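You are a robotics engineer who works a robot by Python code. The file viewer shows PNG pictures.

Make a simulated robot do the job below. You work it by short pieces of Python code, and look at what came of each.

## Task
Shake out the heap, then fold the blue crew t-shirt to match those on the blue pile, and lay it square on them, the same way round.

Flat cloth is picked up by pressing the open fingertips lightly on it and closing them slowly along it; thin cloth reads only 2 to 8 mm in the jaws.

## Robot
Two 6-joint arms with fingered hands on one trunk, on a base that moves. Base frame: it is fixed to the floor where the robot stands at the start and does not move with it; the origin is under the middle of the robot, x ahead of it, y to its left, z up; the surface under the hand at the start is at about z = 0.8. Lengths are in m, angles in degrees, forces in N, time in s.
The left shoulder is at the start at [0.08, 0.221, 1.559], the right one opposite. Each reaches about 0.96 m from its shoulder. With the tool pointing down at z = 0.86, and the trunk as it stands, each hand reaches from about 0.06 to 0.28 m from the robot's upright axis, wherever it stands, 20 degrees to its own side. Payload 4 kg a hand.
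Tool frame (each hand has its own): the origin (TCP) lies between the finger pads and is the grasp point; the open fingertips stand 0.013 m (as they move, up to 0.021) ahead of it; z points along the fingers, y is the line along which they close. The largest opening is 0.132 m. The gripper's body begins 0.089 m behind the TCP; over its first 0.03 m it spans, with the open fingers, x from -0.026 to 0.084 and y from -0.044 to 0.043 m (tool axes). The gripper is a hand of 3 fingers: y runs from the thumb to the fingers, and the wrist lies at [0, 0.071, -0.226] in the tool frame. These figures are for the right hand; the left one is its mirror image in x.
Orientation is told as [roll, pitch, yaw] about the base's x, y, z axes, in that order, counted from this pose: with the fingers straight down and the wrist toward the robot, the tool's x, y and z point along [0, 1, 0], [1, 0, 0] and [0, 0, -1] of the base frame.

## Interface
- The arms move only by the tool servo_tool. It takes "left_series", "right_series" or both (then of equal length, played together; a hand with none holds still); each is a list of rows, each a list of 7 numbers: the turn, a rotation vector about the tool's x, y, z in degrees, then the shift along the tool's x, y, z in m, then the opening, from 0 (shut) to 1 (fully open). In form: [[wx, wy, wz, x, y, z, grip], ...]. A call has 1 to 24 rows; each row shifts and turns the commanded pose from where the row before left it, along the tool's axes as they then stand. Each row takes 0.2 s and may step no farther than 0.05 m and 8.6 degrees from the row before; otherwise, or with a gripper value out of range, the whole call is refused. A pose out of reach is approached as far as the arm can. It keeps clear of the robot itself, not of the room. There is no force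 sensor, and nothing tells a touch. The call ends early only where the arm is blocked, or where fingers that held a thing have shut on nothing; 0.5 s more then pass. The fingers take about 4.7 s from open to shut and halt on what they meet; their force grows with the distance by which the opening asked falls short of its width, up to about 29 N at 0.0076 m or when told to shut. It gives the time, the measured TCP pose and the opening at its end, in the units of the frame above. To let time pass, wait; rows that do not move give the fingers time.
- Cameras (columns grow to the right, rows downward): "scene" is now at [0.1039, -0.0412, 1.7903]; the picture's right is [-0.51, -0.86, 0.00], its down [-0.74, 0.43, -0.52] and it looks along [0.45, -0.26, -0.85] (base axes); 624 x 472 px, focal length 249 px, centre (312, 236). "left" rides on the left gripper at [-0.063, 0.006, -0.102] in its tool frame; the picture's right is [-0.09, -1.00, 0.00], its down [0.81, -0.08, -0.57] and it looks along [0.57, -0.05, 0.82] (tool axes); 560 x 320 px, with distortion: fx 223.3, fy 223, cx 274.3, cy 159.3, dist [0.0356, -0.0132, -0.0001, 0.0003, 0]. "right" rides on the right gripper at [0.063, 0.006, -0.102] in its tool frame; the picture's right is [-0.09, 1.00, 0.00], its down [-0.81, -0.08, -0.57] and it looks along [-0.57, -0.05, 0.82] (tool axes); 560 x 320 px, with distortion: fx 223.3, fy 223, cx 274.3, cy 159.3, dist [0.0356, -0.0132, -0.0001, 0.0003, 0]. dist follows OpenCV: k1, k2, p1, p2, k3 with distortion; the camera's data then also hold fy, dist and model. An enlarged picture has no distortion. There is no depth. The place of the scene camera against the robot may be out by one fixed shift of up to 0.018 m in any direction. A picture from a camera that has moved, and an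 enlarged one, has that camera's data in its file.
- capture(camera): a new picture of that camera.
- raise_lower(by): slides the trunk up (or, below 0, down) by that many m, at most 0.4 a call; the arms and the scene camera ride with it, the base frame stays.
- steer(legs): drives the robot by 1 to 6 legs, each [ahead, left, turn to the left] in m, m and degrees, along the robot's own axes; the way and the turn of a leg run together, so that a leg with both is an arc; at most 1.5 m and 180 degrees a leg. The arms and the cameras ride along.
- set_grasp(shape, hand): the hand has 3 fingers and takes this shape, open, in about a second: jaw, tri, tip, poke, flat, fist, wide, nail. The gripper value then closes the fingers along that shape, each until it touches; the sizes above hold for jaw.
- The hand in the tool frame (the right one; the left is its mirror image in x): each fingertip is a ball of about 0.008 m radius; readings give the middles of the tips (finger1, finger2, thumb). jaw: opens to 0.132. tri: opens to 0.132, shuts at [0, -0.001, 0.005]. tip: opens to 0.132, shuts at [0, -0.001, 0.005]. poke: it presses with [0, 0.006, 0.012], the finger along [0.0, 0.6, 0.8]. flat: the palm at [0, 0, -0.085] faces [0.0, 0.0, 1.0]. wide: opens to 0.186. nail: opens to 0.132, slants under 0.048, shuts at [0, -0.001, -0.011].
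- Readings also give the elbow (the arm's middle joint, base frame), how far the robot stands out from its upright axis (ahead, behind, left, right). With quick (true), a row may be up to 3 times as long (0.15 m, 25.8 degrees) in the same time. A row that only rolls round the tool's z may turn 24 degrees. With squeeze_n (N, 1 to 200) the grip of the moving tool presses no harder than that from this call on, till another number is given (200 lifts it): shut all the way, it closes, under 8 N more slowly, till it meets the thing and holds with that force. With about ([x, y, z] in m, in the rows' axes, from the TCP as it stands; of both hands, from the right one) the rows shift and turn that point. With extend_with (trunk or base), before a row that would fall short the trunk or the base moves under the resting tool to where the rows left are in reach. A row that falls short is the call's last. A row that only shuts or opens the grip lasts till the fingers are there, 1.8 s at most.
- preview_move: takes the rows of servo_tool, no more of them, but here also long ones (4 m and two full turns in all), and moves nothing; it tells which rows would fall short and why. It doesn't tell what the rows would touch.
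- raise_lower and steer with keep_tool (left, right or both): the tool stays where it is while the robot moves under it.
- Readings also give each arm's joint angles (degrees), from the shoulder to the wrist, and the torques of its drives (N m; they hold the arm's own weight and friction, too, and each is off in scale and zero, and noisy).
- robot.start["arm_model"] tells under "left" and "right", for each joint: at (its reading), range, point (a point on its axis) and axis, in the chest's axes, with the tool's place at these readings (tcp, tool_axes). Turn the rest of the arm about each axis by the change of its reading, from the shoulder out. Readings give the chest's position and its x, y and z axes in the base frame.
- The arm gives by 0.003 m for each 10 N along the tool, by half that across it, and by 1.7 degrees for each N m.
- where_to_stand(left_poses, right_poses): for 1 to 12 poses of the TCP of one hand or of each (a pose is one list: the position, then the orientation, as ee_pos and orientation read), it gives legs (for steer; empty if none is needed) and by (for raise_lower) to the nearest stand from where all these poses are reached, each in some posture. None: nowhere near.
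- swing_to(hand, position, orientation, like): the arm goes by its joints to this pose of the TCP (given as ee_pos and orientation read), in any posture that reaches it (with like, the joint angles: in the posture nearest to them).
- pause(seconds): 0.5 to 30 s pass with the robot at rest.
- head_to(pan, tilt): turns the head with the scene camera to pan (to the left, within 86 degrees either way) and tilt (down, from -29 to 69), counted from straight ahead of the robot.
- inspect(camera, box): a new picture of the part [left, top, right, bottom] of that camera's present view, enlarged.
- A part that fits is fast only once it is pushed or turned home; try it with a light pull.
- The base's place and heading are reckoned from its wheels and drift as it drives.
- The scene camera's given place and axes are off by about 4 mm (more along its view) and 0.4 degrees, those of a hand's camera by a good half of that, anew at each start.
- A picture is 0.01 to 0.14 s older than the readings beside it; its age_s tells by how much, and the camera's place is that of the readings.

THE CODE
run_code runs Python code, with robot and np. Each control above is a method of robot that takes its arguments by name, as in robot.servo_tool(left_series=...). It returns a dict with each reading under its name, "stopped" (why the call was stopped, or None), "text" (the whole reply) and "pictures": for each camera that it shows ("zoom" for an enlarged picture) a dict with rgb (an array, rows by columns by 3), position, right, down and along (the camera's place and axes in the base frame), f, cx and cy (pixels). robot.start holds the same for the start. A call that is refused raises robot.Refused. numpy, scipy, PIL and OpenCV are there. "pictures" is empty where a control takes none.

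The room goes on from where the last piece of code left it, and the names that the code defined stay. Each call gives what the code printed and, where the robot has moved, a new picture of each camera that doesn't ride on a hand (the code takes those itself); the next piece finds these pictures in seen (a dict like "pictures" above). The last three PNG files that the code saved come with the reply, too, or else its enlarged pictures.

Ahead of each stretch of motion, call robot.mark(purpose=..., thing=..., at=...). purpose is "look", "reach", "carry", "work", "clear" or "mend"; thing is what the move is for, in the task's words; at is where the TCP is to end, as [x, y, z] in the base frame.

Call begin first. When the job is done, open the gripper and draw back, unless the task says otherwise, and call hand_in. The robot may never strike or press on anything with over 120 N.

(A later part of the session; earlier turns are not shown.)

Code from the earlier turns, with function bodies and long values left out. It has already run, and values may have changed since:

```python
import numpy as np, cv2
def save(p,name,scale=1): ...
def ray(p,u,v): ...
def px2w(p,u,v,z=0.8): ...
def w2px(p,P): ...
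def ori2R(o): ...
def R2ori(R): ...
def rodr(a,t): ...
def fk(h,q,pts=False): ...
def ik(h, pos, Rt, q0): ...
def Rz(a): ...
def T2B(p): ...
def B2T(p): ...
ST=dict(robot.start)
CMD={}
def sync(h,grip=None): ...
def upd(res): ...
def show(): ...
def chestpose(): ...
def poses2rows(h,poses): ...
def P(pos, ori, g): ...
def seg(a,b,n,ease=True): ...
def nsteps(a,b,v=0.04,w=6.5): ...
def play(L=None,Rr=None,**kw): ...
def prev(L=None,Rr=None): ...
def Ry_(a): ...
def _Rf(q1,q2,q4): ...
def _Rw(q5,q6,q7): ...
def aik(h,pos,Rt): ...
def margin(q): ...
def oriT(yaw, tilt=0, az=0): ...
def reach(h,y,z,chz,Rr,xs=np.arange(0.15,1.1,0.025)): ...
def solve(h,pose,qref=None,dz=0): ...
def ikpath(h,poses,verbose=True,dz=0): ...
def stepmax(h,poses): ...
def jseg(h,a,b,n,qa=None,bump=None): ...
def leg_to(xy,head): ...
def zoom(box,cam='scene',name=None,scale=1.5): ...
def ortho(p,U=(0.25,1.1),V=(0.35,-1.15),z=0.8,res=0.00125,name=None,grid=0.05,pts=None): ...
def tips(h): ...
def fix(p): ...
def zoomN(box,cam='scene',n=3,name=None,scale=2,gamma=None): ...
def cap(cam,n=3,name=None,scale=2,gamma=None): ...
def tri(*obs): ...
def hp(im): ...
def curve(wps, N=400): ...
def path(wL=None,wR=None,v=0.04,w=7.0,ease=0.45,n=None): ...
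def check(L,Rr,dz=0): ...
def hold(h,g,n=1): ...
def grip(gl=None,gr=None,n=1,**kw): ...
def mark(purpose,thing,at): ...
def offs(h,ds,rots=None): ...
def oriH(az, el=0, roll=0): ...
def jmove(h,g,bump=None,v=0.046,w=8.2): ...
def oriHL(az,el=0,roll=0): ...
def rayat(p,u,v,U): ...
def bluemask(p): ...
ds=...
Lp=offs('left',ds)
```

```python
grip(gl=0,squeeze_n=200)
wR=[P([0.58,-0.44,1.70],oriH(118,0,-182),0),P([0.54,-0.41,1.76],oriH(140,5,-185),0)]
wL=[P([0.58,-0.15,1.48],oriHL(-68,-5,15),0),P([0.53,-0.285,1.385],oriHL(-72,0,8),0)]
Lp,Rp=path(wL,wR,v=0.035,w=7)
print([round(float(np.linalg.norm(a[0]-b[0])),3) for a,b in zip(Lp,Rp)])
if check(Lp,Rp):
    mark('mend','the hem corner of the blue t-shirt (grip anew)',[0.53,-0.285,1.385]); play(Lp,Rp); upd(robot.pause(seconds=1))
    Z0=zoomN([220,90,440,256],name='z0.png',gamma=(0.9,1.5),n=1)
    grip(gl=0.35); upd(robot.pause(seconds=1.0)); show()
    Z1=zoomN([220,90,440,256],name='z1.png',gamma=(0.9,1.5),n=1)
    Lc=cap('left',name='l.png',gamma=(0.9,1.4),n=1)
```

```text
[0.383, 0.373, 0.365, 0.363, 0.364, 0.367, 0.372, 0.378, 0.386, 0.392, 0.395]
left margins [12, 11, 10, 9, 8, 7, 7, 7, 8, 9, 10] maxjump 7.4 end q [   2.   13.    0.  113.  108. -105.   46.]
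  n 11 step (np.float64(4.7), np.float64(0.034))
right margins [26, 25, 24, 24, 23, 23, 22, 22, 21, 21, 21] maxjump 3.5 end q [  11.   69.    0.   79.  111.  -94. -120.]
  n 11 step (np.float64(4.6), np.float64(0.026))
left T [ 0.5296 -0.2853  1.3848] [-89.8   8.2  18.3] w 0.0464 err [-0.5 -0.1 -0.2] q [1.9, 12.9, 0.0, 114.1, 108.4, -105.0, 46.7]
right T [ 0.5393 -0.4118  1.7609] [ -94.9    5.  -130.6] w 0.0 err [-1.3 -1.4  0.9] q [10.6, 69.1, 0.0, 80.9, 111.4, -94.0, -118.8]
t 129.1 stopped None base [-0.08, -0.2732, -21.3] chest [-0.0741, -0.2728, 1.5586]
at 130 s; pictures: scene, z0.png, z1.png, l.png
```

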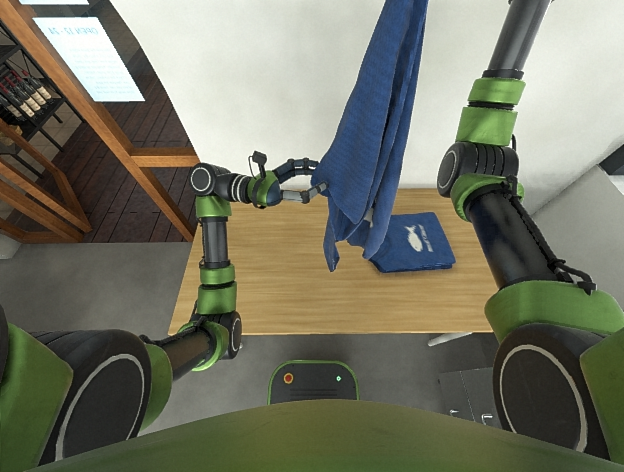

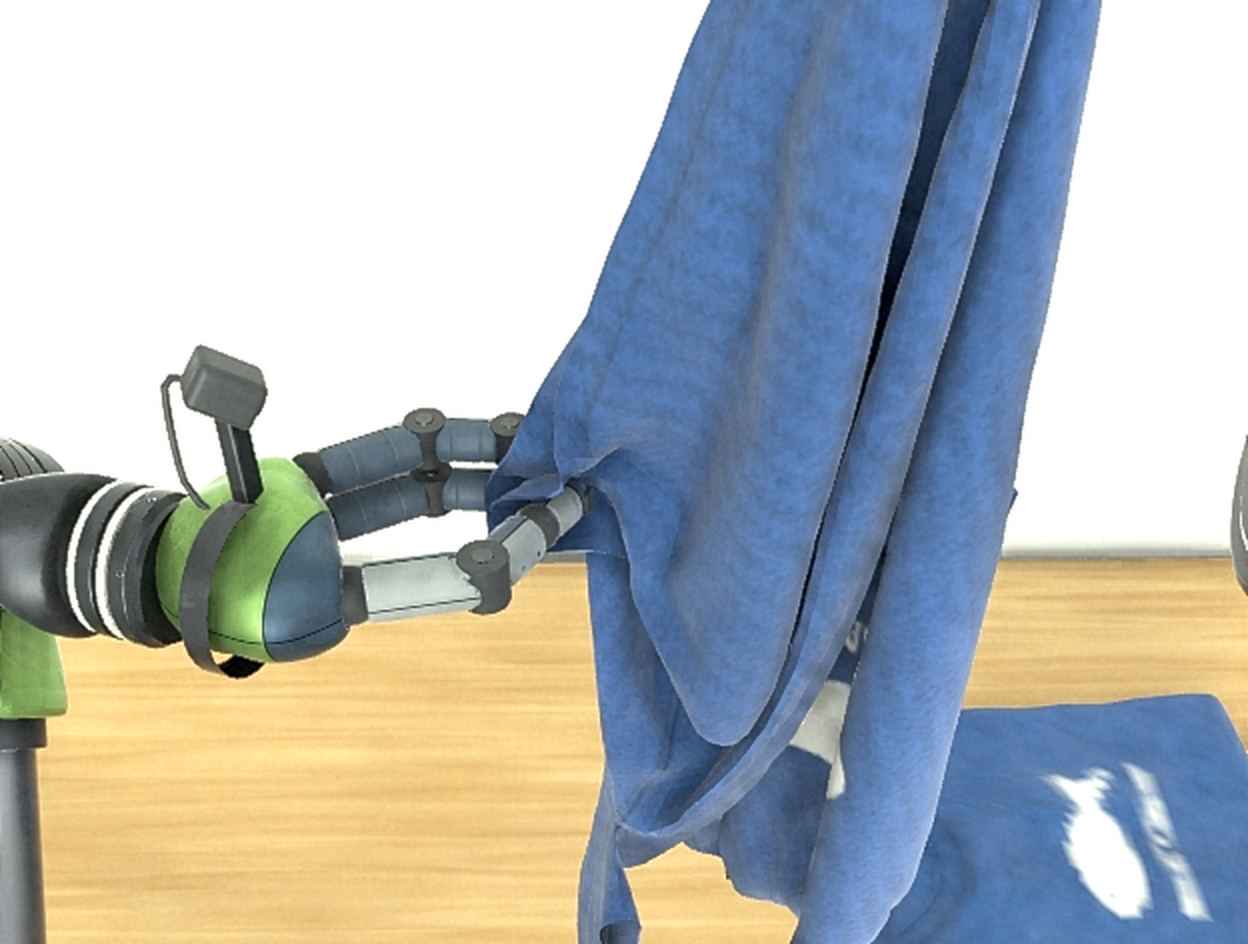

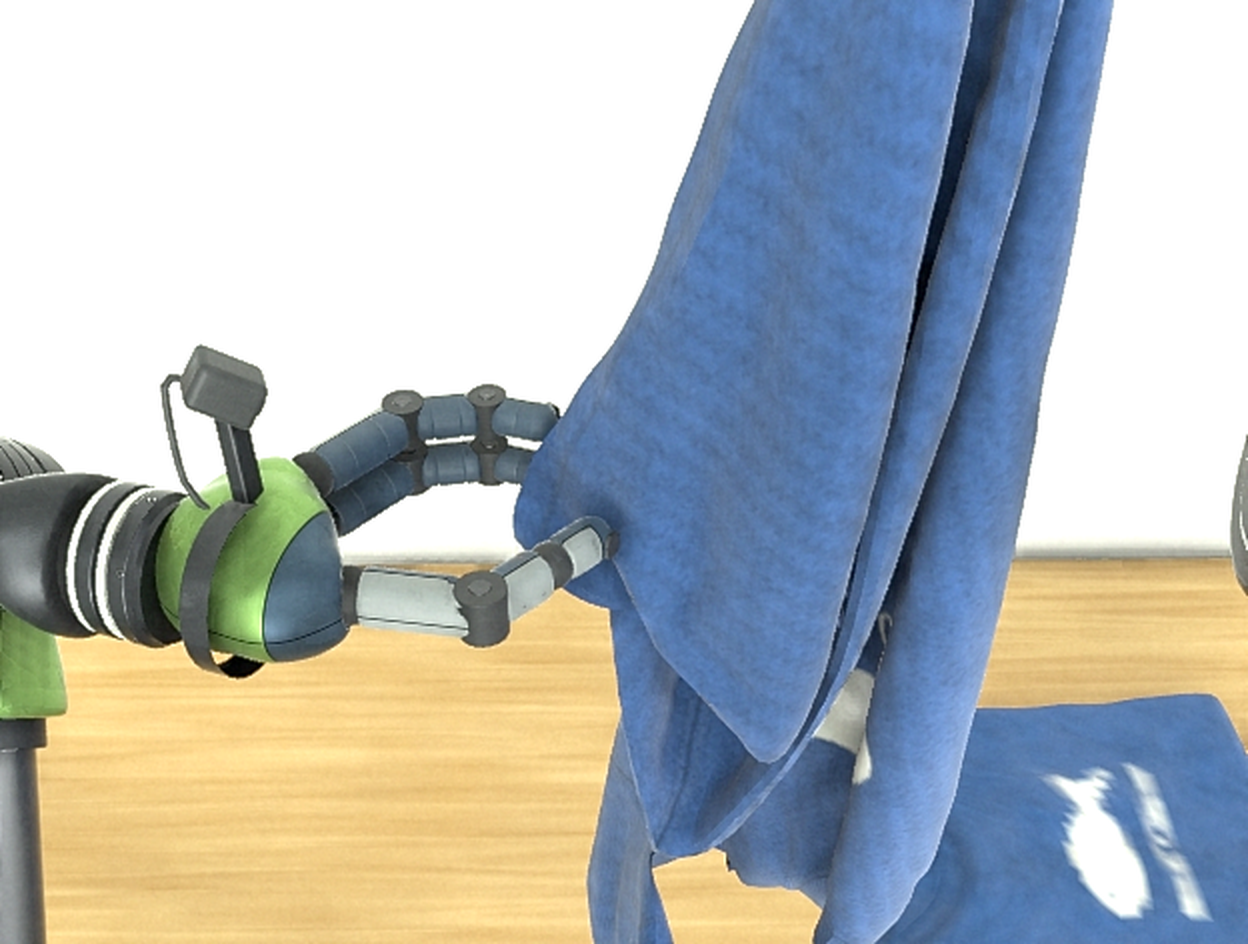

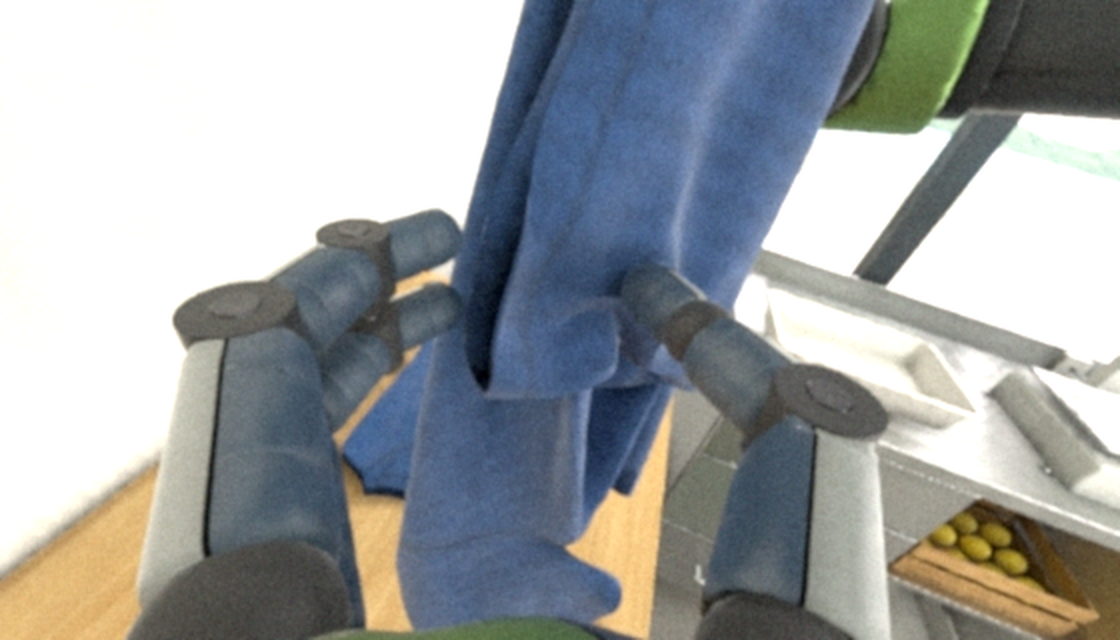

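```python
Z1=zoomN([280,140,384,218],name='z1.png',gamma=(0.9,1.6),n=1)
ZL=zoomN([180,90,390,210],'left',name='l.png',gamma=(0.9,1.5),n=2)
print(B2T(tips('left')).round(3))
```

```text
[[ 0.562 -0.28   1.393]
 [ 0.559 -0.281  1.369]
 [ 0.501 -0.299  1.389]]
at 130 s; pictures: z1.png, l.png
```

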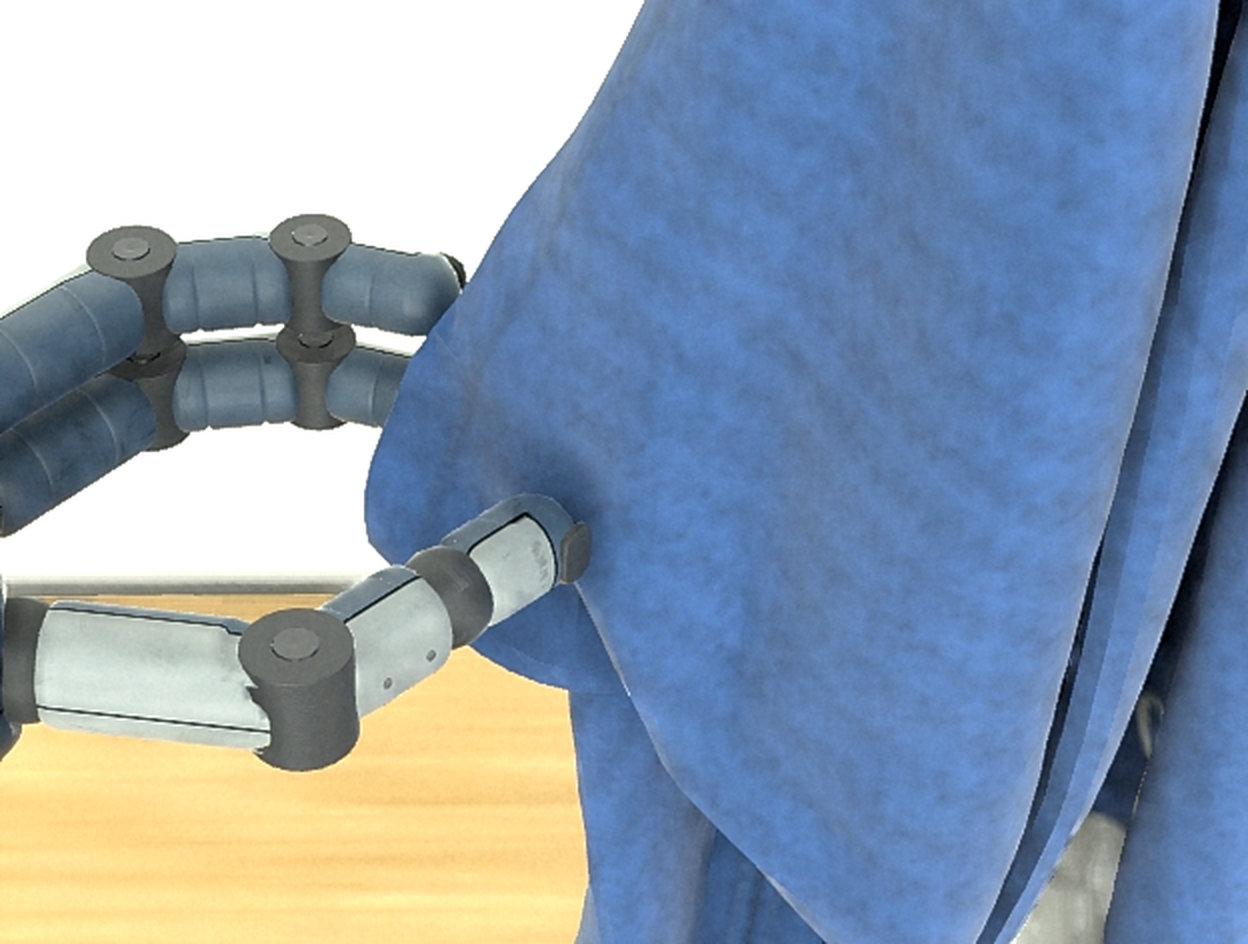

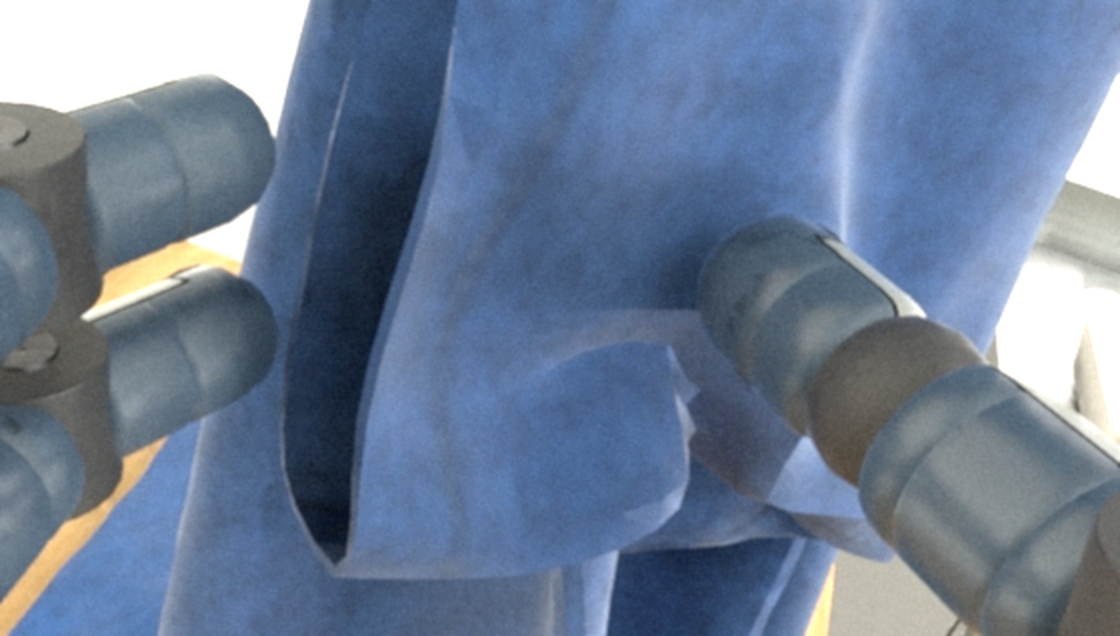

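```python
C,e=tri((Z1,368/2,540/2),(ZL,340/2,572/2)); print(C,e)
Rg=oriHL(-72,0,8); cur=B2T(CMD['left'][0]); print('corner in tool',(Rg.T@(C-cur)).round(4))
for U in (0.53,0.55,0.57): print(rayat(Z1,572/2,700/2,U))
tgt=cur-0.013*Rg[:,2]+0.004*Rg[:,1]+np.array([0,0,-0.005]); print(tgt,(Rg.T@(C-tgt)).round(4))
play([P(tgt,Rg,0.35)]); grip(gl=0,n=2); show(); print(ST['left_fingertips'])
Z1=zoomN([280,140,384,218],name='z1.png',gamma=(0.9,1.6),n=1)
ZL=zoomN([180,90,390,210],'left',name='l.png',gamma=(0.9,1.5),n=2)
```

```text
[ 0.536  -0.2711  1.3536] [0.0001, 0.0001]
corner in tool [ 0.0297  0.0143 -0.0114]
[ 0.53  -0.313  1.312]
[ 0.55  -0.315  1.289]
[ 0.57  -0.317  1.265]
[ 0.52974998 -0.27141223  1.37944331] [0.0248 0.0096 0.0016]
left T [ 0.529  -0.2714  1.3794] [-89.8   8.2  18.3] w 0.0 err [-0.7  0.3 -0. ] q [3.8, 12.4, 0.0, 113.7, 109.5, -106.7, 46.3]
right T [ 0.5394 -0.4118  1.7609] [ -94.9    5.  -130.6] w 0.0 err [-1.2 -1.4  0.9] q [10.6, 69.1, 0.0, 80.9, 111.4, -94.0, -118.8]
t 133.2 stopped None base [-0.08, -0.2732, -21.3] chest [-0.0741, -0.2728, 1.5586]
[[-0.0123, 0.0027, 0.0055], [0.0122, 0.0047, 0.0043], [0.0005, -0.0018, 0.0037]]
at 134 s; pictures: scene, z1.png, l.png
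```

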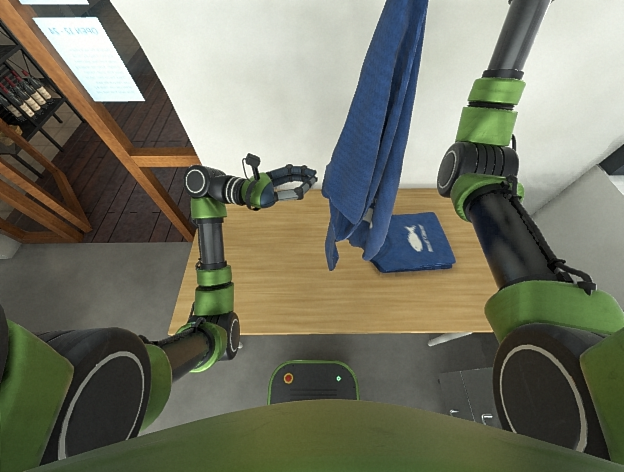

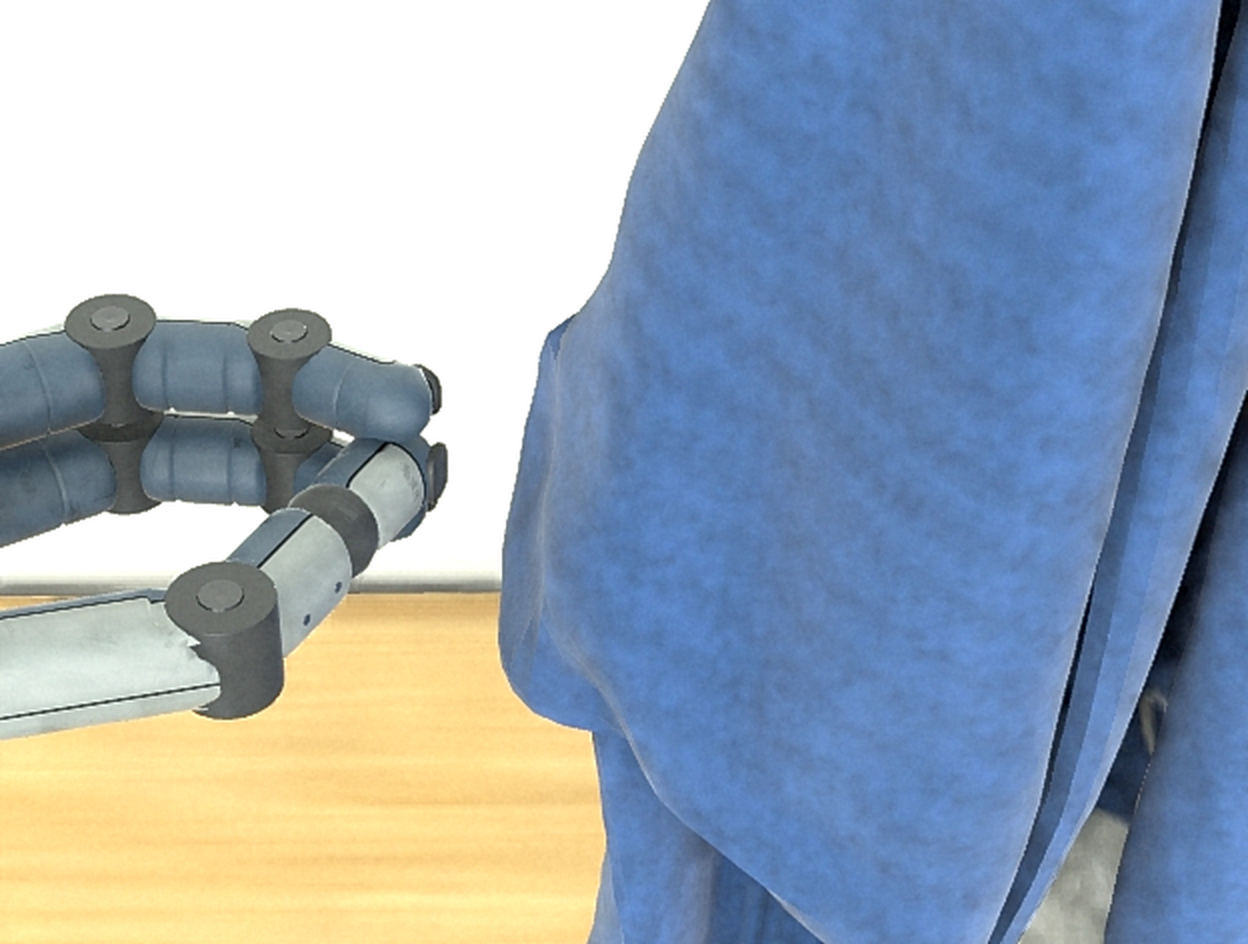

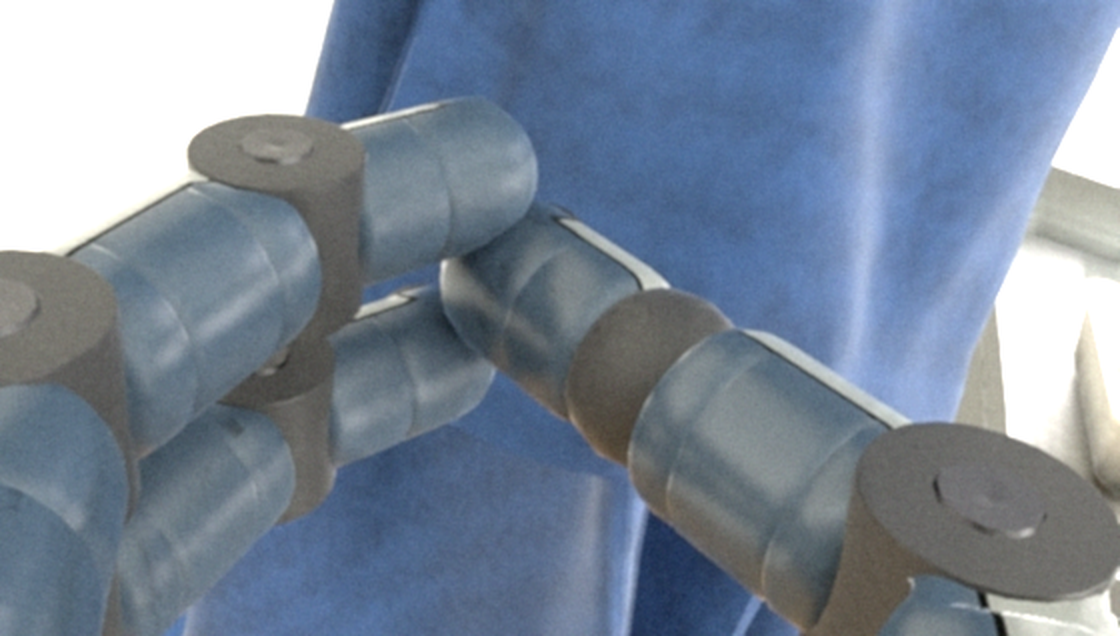

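```python
wR=[P([0.50,-0.42,1.76],oriH(186,14,-194),0)]
wL=[P([0.49,-0.255,1.375],oriHL(-76,0,12),0.45)]
Lp,Rp=path(wL,wR,v=0.03,w=5.5)
if check(Lp,Rp):
    mark('mend','the hem corner of the blue t-shirt (grip anew)',[0.5,-0.33,1.37]); play(Lp,Rp); upd(robot.pause(seconds=2.5)); show()
    Z1=zoomN([290,160,394,238],name='z1.png',gamma=(0.9,1.6),n=1)
    ZL=zoomN([180,40,420,177],'left',name='l.png',gamma=(0.9,1.5),n=1)
```

```text
left margins [8, 7, 7, 7, 6, 6, 6, 5, 5, 5] maxjump 1.3 end q [   6.    9.    0.  116.  116. -110.   51.]
  n 10 step (np.float64(0.7), np.float64(0.005))
right margins [20, 19, 17, 16, 15, 13, 12, 12, 11, 11] maxjump 3.7 end q [  -4.   69.    0.   69.  142. -104. -117.]
  n 10 step (np.float64(5.4), np.float64(0.005))
left T [ 0.4895 -0.2547  1.3745] [-90.2  11.9  14. ] w 0.0589 err [-0.4  0.5 -0.5] q [6.3, 8.7, 0.0, 116.7, 115.7, -110.0, 51.1]
right T [ 0.4991 -0.4208  1.7601] [-104.6   13.8  -87.5] w 0.0 err [-1.2 -0.4  0.1] q [-3.6, 68.2, 0.0, 71.4, 142.9, -102.6, -116.3]
t 140.1 stopped None base [-0.08, -0.2732, -21.3] chest [-0.0739, -0.2721, 1.5586]
at 141 s; pictures: scene, z1.png, l.png
```

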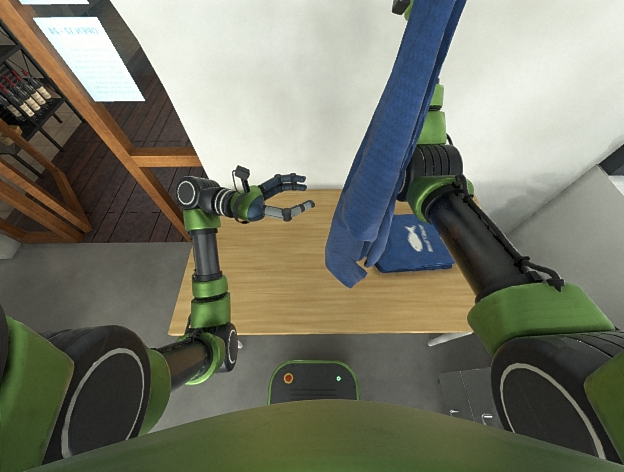

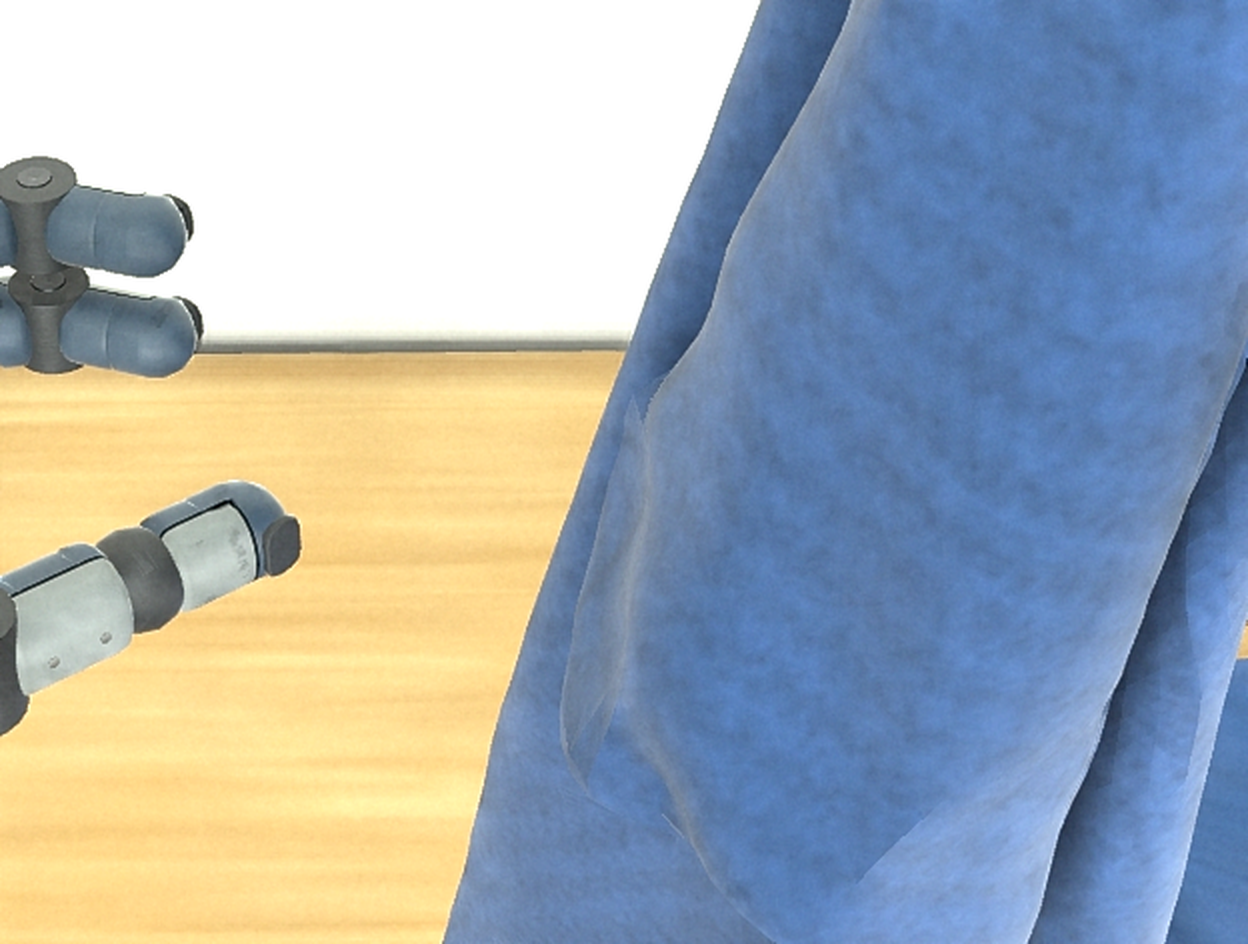

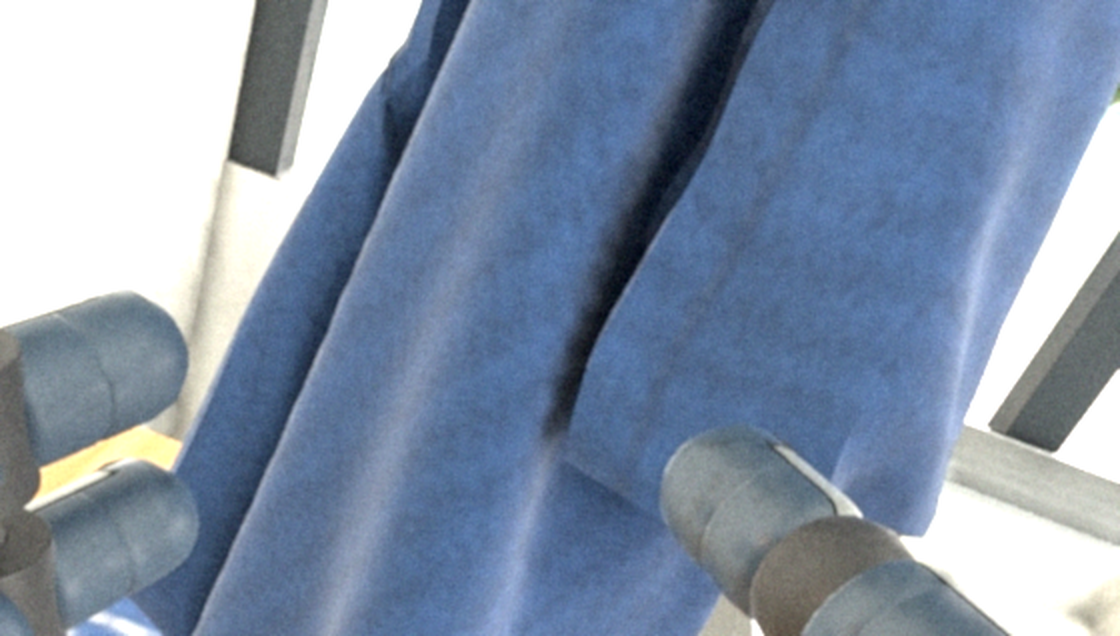

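```python
wR=[P([0.57,-0.42,1.66],oriH(150,5,-185),0),P([0.59,-0.36,1.50],oriH(125,0,-180),0),P([0.60,-0.14,1.35],oriH(110,-5,-180),0)]
wL=[P([0.50,-0.12,1.30],oriHL(-55,-5,8),0.45),P([0.51,0.0,1.15],oriHL(-45,-10,5),0.45),P([0.53,0.06,1.0],oriHL(-42,-12,5),0.45)]
Lp,Rp=path(wL,wR,v=0.035,w=7)
ok=check(Lp,Rp)
```

```text
left margins [4, 3, 2, 1, -1, -2, -4, -7, -9, -11, -12, -12, -12, -13, -12, -12, -11, -10, -8, -7, -7] maxjump 5.8 end q [  46.   17.    0.   50.   67. -122.  -21.]
  n 21 step (np.float64(3.9), np.float64(0.033))
right margins [10, 8, 7, 7, 8, 9, 11, 12, 14, 16, 19, 22, 25, 28, 27, 25, 24, 24, 23, 23, 23] maxjump 5.2 end q [ -14.   27.    0.   91.   69.  -62. -149.]
  n 21 step (np.float64(6.6), np.float64(0.033))
at 141 s; pictures: none, as the robot has not moved
```

```python
wL=[P([0.50,-0.14,1.30],oriHL(-52,-5,10),0.45),P([0.51,-0.02,1.15],oriHL(-36,-10,10),0.45),P([0.52,0.04,1.02],oriHL(-32,-12,10),0.45)]
Lp,Rp=path(wL,wR,v=0.035,w=7)
if check(Lp,Rp):
    mark('mend','the blue t-shirt (free its hem corner)',[0.60,-0.14,1.35]); play(Lp,Rp); upd(robot.pause(seconds=1.0)); show()
    Z1=zoomN([200,120,400,290],name='z1.png',gamma=(0.9,1.5),n=1)
    Lc=cap('left',name='l.png',gamma=(0.9,1.4),n=1)
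```

```text
left margins [5, 5, 5, 4, 4, 4, 3, 1, 0, -1, -2, -1, -2, -2, -3, -3, -2, -2, -1, -1, -1] maxjump 4.9 end q [  47.    4.    0.   70.   79. -116.   -5.]
  n 21 step (np.float64(4.4), np.float64(0.033))
right margins [10, 8, 7, 7, 8, 9, 11, 12, 14, 16, 19, 22, 25, 28, 27, 25, 24, 24, 23, 23, 23] maxjump 5.2 end q [ -14.   27.    0.   91.   69.  -62. -149.]
  n 21 step (np.float64(6.6), np.float64(0.033))
at 141 s; pictures: none, as the robot has not moved
```

```python
wL=[P([0.50,-0.14,1.30],oriHL(-48,-5,15),0.45),P([0.51,-0.03,1.15],oriHL(-32,-10,18),0.45),P([0.51,0.02,1.02],oriHL(-30,-12,18),0.45)]
Lp,Rp=path(wL,wR,v=0.035,w=7)
if check(Lp,Rp):
    mark('mend','the blue t-shirt (free its hem corner)',[0.60,-0.14,1.35]); play(Lp,Rp); upd(robot.pause(seconds=1.0)); show()
    Z1=zoomN([200,120,400,290],name='z1.png',gamma=(0.9,1.5),n=1)
    Lc=cap('left',name='l.png',gamma=(0.9,1.4),n=1)
```

```text
left margins [5, 6, 7, 8, 8, 9, 8, 7, 6, 5, 5, 5, 4, 3, 2, 2, 2, 2, 2, 2] maxjump 4.9 end q [  46.   -1.    0.   73.   85. -113.    3.]
  n 20 step (np.float64(5.4), np.float64(0.035))
right margins [10, 8, 7, 7, 8, 10, 11, 13, 15, 18, 21, 24, 27, 27, 26, 24, 24, 23, 23, 23] maxjump 5.4 end q [ -14.   27.    0.   91.   69.  -62. -149.]
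  n 20 step (np.float64(7.0), np.float64(0.035))
left T [0.5091 0.0207 1.0203] [-77.6  17.7  63.8] w 0.0589 err [-0.6  1.   0.3] q [46.5, -0.9, 0.0, 73.8, 84.8, -113.5, 3.5]
right T [ 0.5997 -0.1399  1.351 ] [-8.5e+01 -1.0e-01 -1.6e+02] w 0.0 err [-0.3  0.2  1. ] q [-14.3, 26.7, 0.0, 92.1, 68.4, -62.7, -148.0]
t 146.7 stopped None base [-0.08, -0.2732, -21.3] chest [-0.0749, -0.2706, 1.5586]
at 147 s; pictures: scene, z1.png, l.png
```

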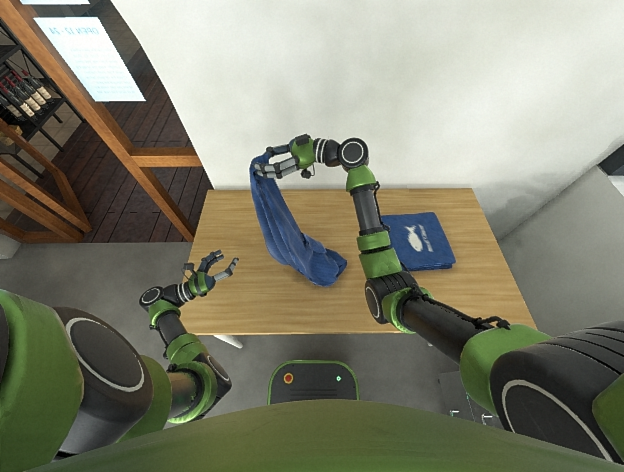

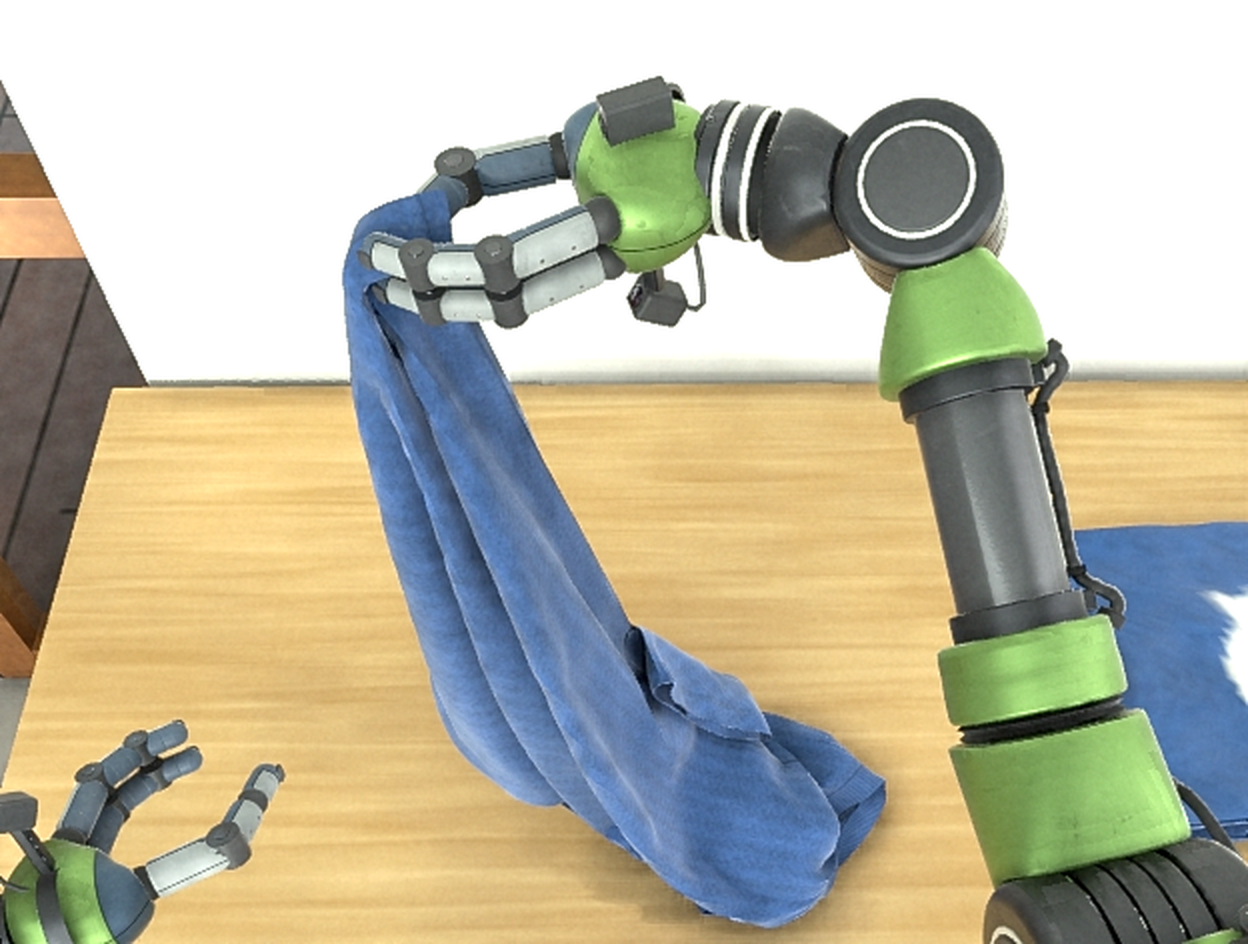

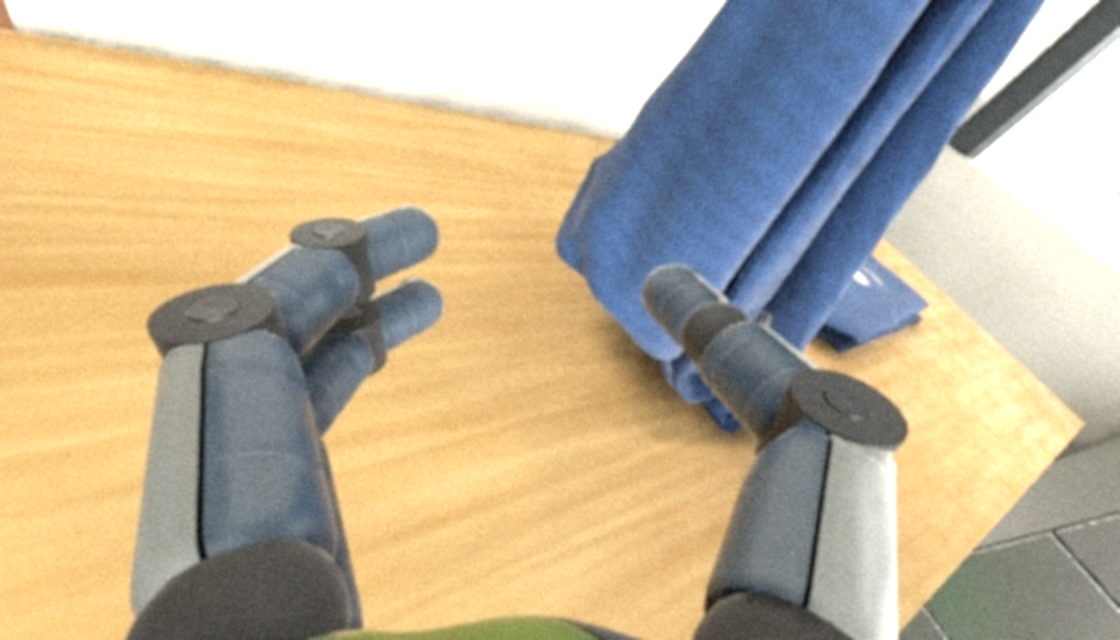

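```python
Z1=zoomN([240,205,344,283],name='z1.png',gamma=(0.9,1.6),n=2)
ZL=zoomN([230,40,450,210],'left',name='l.png',gamma=(0.9,1.5),n=3)
print(tri((Z1,0.5*370,0.5*420),(Lc,558/2,242/2)))
for az in (150,170,190,210):
  for pos in ([0.55,-0.05,1.36],[0.5,-0.1,1.38]):
    q=solve('right',P(pos,oriH(az,5,-190),0)); print(az,pos,None if q is None else (q.round(0),round(margin(q))))
```

```text
(array([ 0.6489, -0.1041,  0.9088]), [0.0013, 0.0013])
150 [0.55, -0.05, 1.36] (array([-25.,  55.,   0.,  34., 100., -86., 173.]), -1)
150 [0.5, -0.1, 1.38] (array([ -22.,   39.,    0.,   67.,   99.,  -85., -169.]), 3)
170 [0.55, -0.05, 1.36] None
170 [0.5, -0.1, 1.38] (array([ -26.,   56.,    0.,   35.,  101., -104.,  179.]), -7)
190 [0.55, -0.05, 1.36] None
190 [0.5, -0.1, 1.38] None
210 [0.55, -0.05, 1.36] None
210 [0.5, -0.1, 1.38] None
at 149 s; pictures: z1.png, l.png
```

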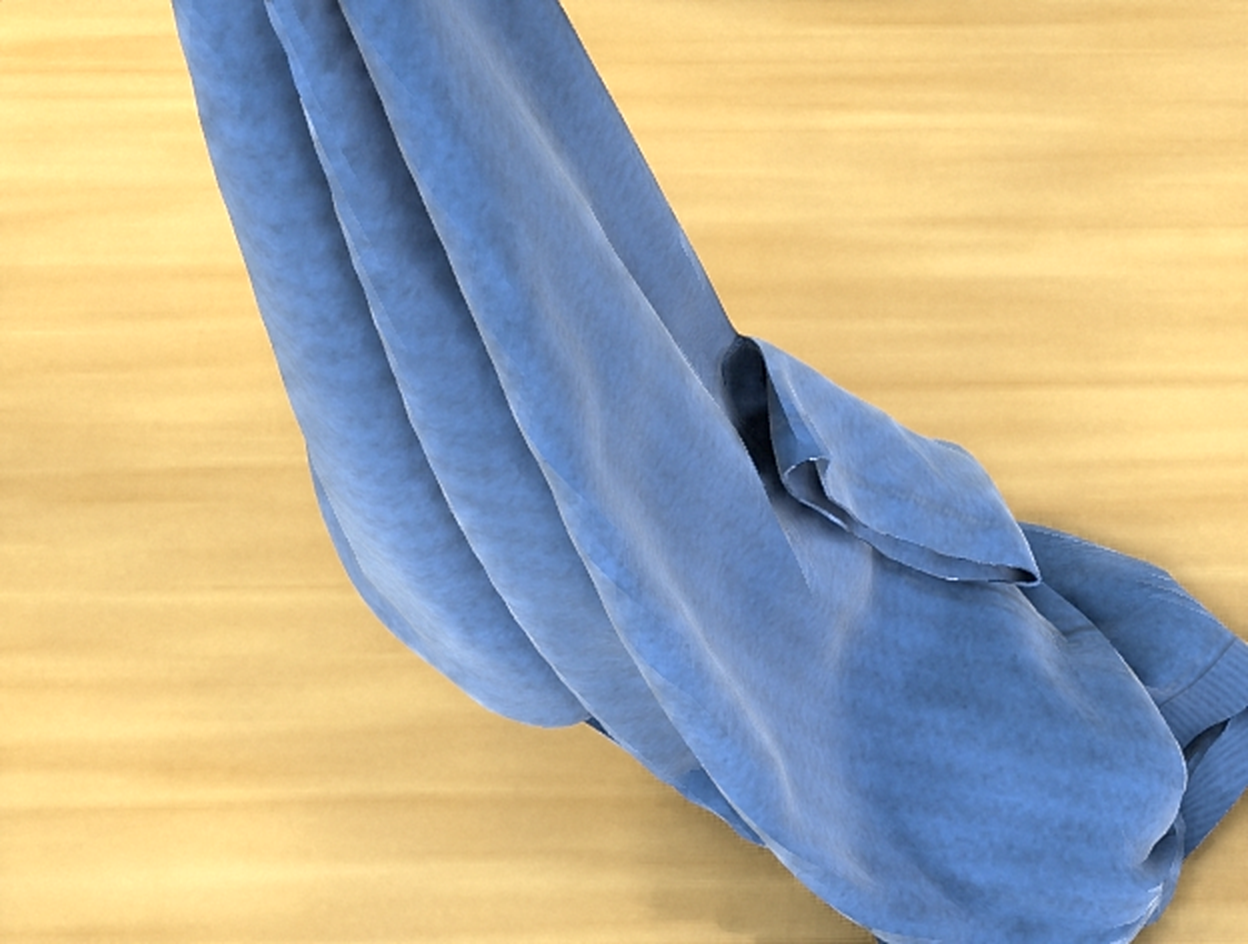

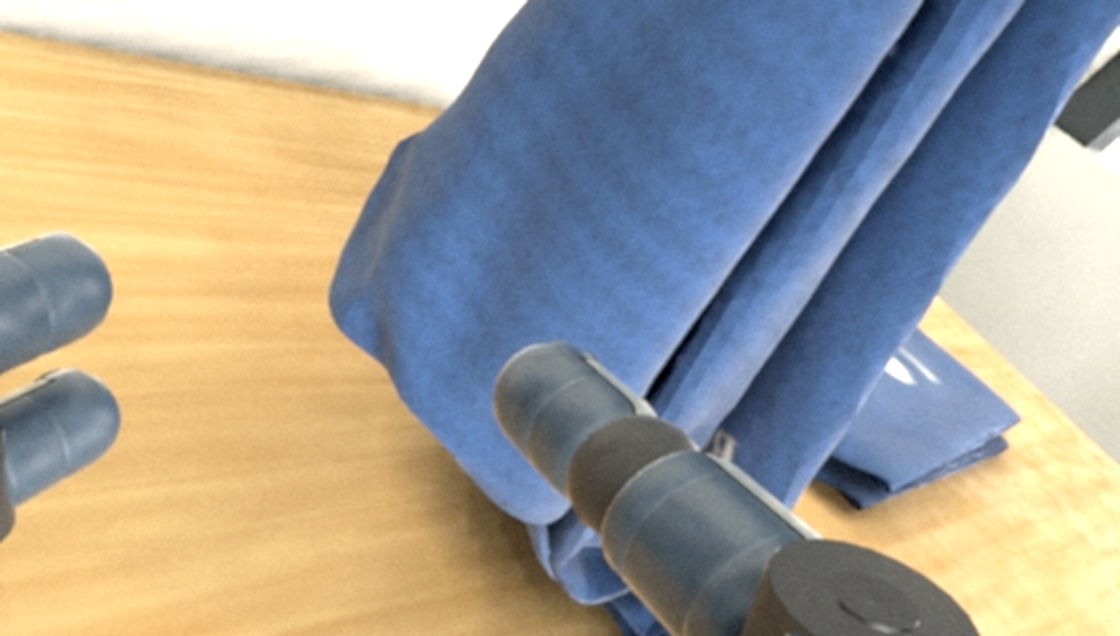

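```python
wR=[P([0.58,-0.10,1.26],oriH(112,-12,-180),0),P([0.50,-0.07,1.16],oriH(116,-22,-178),0),P([0.41,-0.08,1.06],oriH(120,-35,-175),0)]
wL=[P([0.55,0.09,1.03],oriT(85,55,-25),0.45),P([0.60,0.13,1.02],oriT(105,30,-20),0.45),P([0.63,0.12,1.0],oriT(120,12,-10),0.45)]
Lp,Rp=path(wL,wR,v=0.03,w=7)
if check(Lp,Rp):
    mark('mend','the blue t-shirt (lay its hem corner on the table)',[0.41,-0.08,1.06]); play(Lp,Rp); show()
    Z1=zoomN([200,180,380,316],name='z1.png',gamma=(0.9,1.5),n=1)
    Lc=cap('left',name='l.png',gamma=(0.9,1.4),n=1)
```

```text
left margins [3, 4, 6, 7, 10, 13, 15, 17, 20, 22, 24, 27, 28, 29] maxjump 7.7 end q [ 29.  20.   0.  74.  48. -86.  88.]
  n 14 step (np.float64(7.0), np.float64(0.024))
right margins [21, 19, 16, 13, 11, 10, 10, 9, 9, 9, 9, 9, 9, 9] maxjump 3.0 end q [ -34.    4.    0.   93.   44.  -52. -163.]
  n 14 step (np.float64(3.1), np.float64(0.03))
left T [0.6295 0.1215 1.    ] [ -9.5   7.5 119.2] w 0.0589 err [0.  1.5 0. ] q [29.7, 19.7, 0.0, 75.7, 47.6, -86.4, 87.6]
right T [ 0.409  -0.0793  1.0621] [ -55.2   -4.3 -152.7] w 0.0 err [-0.7  1.   2.1] q [-34.7, 3.6, 0.0, 94.4, 43.8, -52.5, -162.3]
t 152.4 stopped None base [-0.08, -0.2732, -21.3] chest [-0.0749, -0.2702, 1.5586]
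at 153 s; pictures: scene, z1.png, l.png
```

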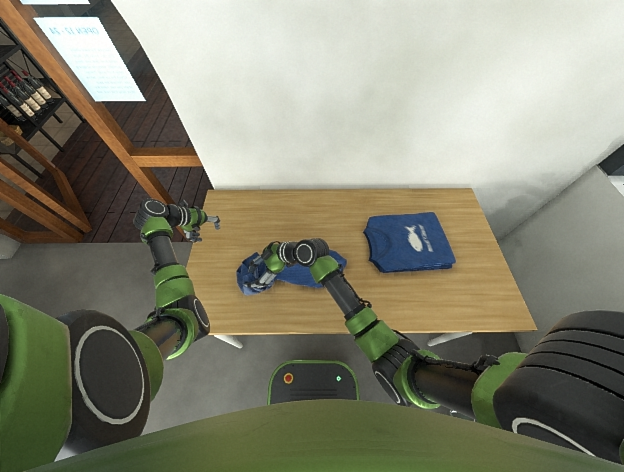

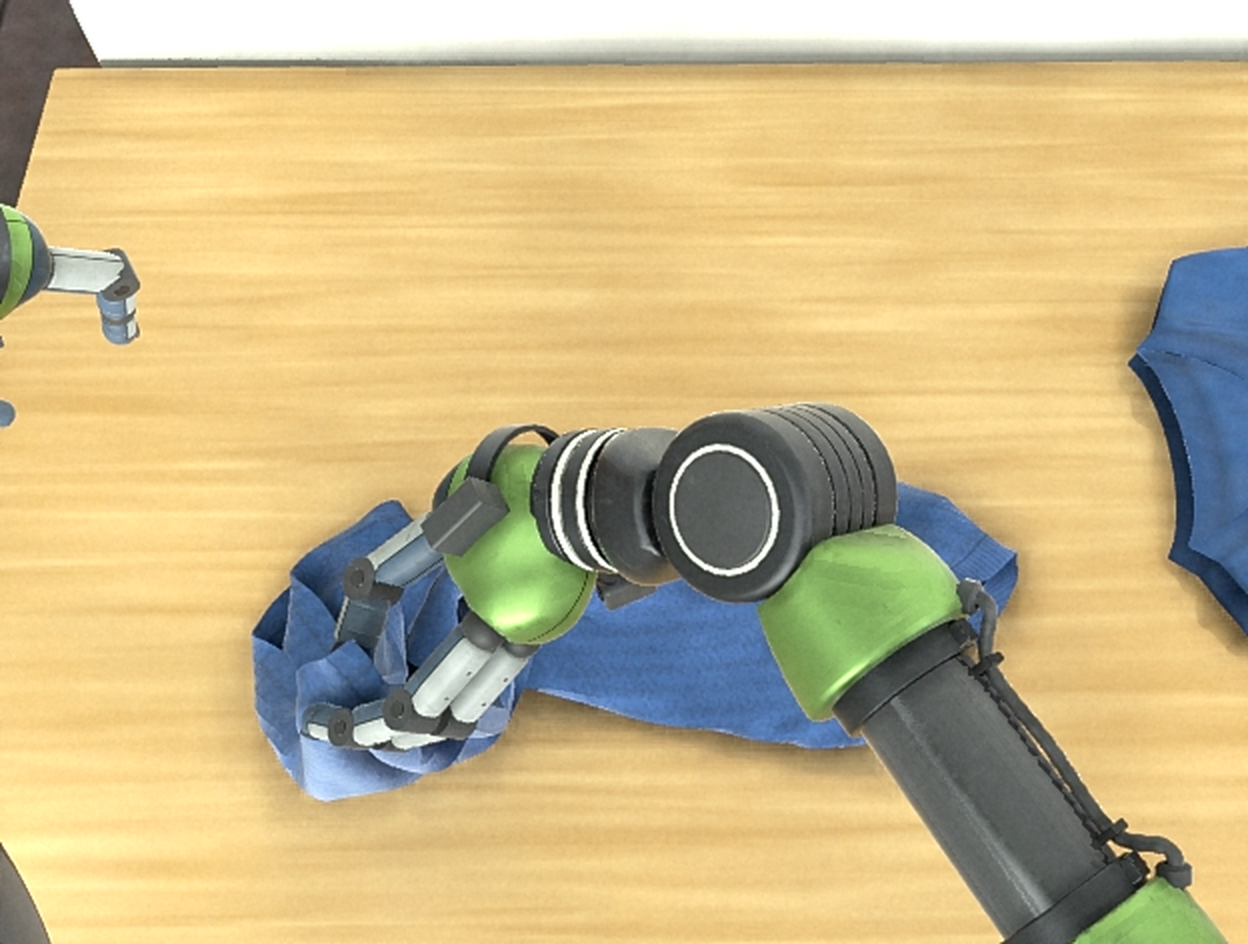

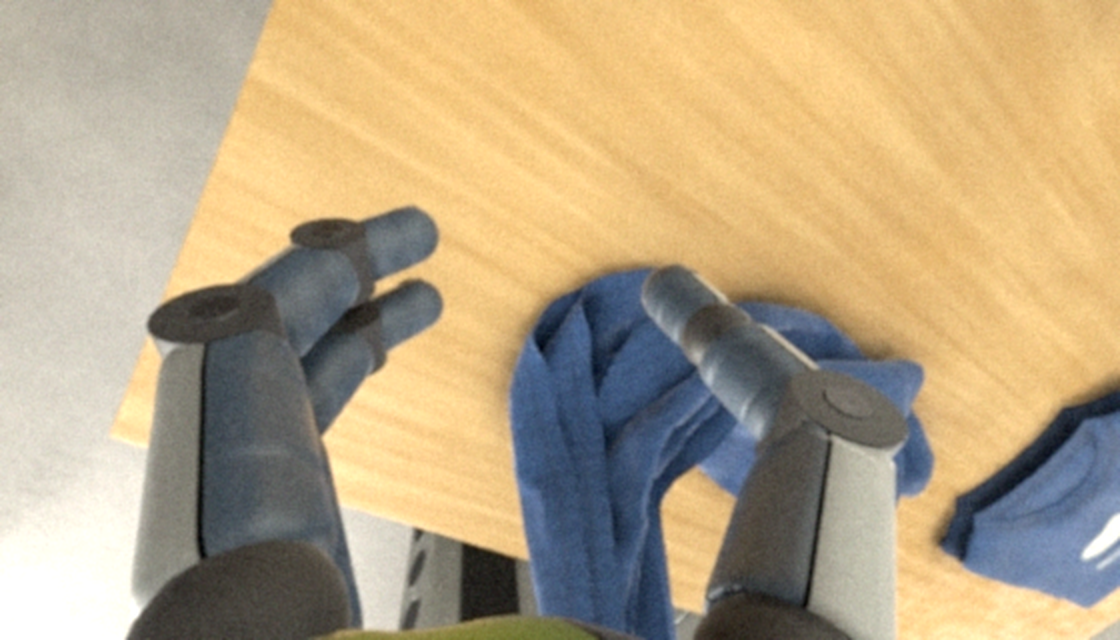

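```python
Z1=zoomN([225,235,305,295],name='z1.png',gamma=(0.9,1.6),n=3)
ZL=zoomN([235,115,385,215],'left',name='l.png',gamma=(0.9,1.6),n=4)
a=ortho(Z1,(0.45,0.75),(0.1,-0.2),0.81,0.0005); b=ortho(Lc,(0.45,0.75),(0.1,-0.2),0.81,0.0005,name='b.png')
```

```text
at 153 s; pictures: z1.png, l.png, b.png
```

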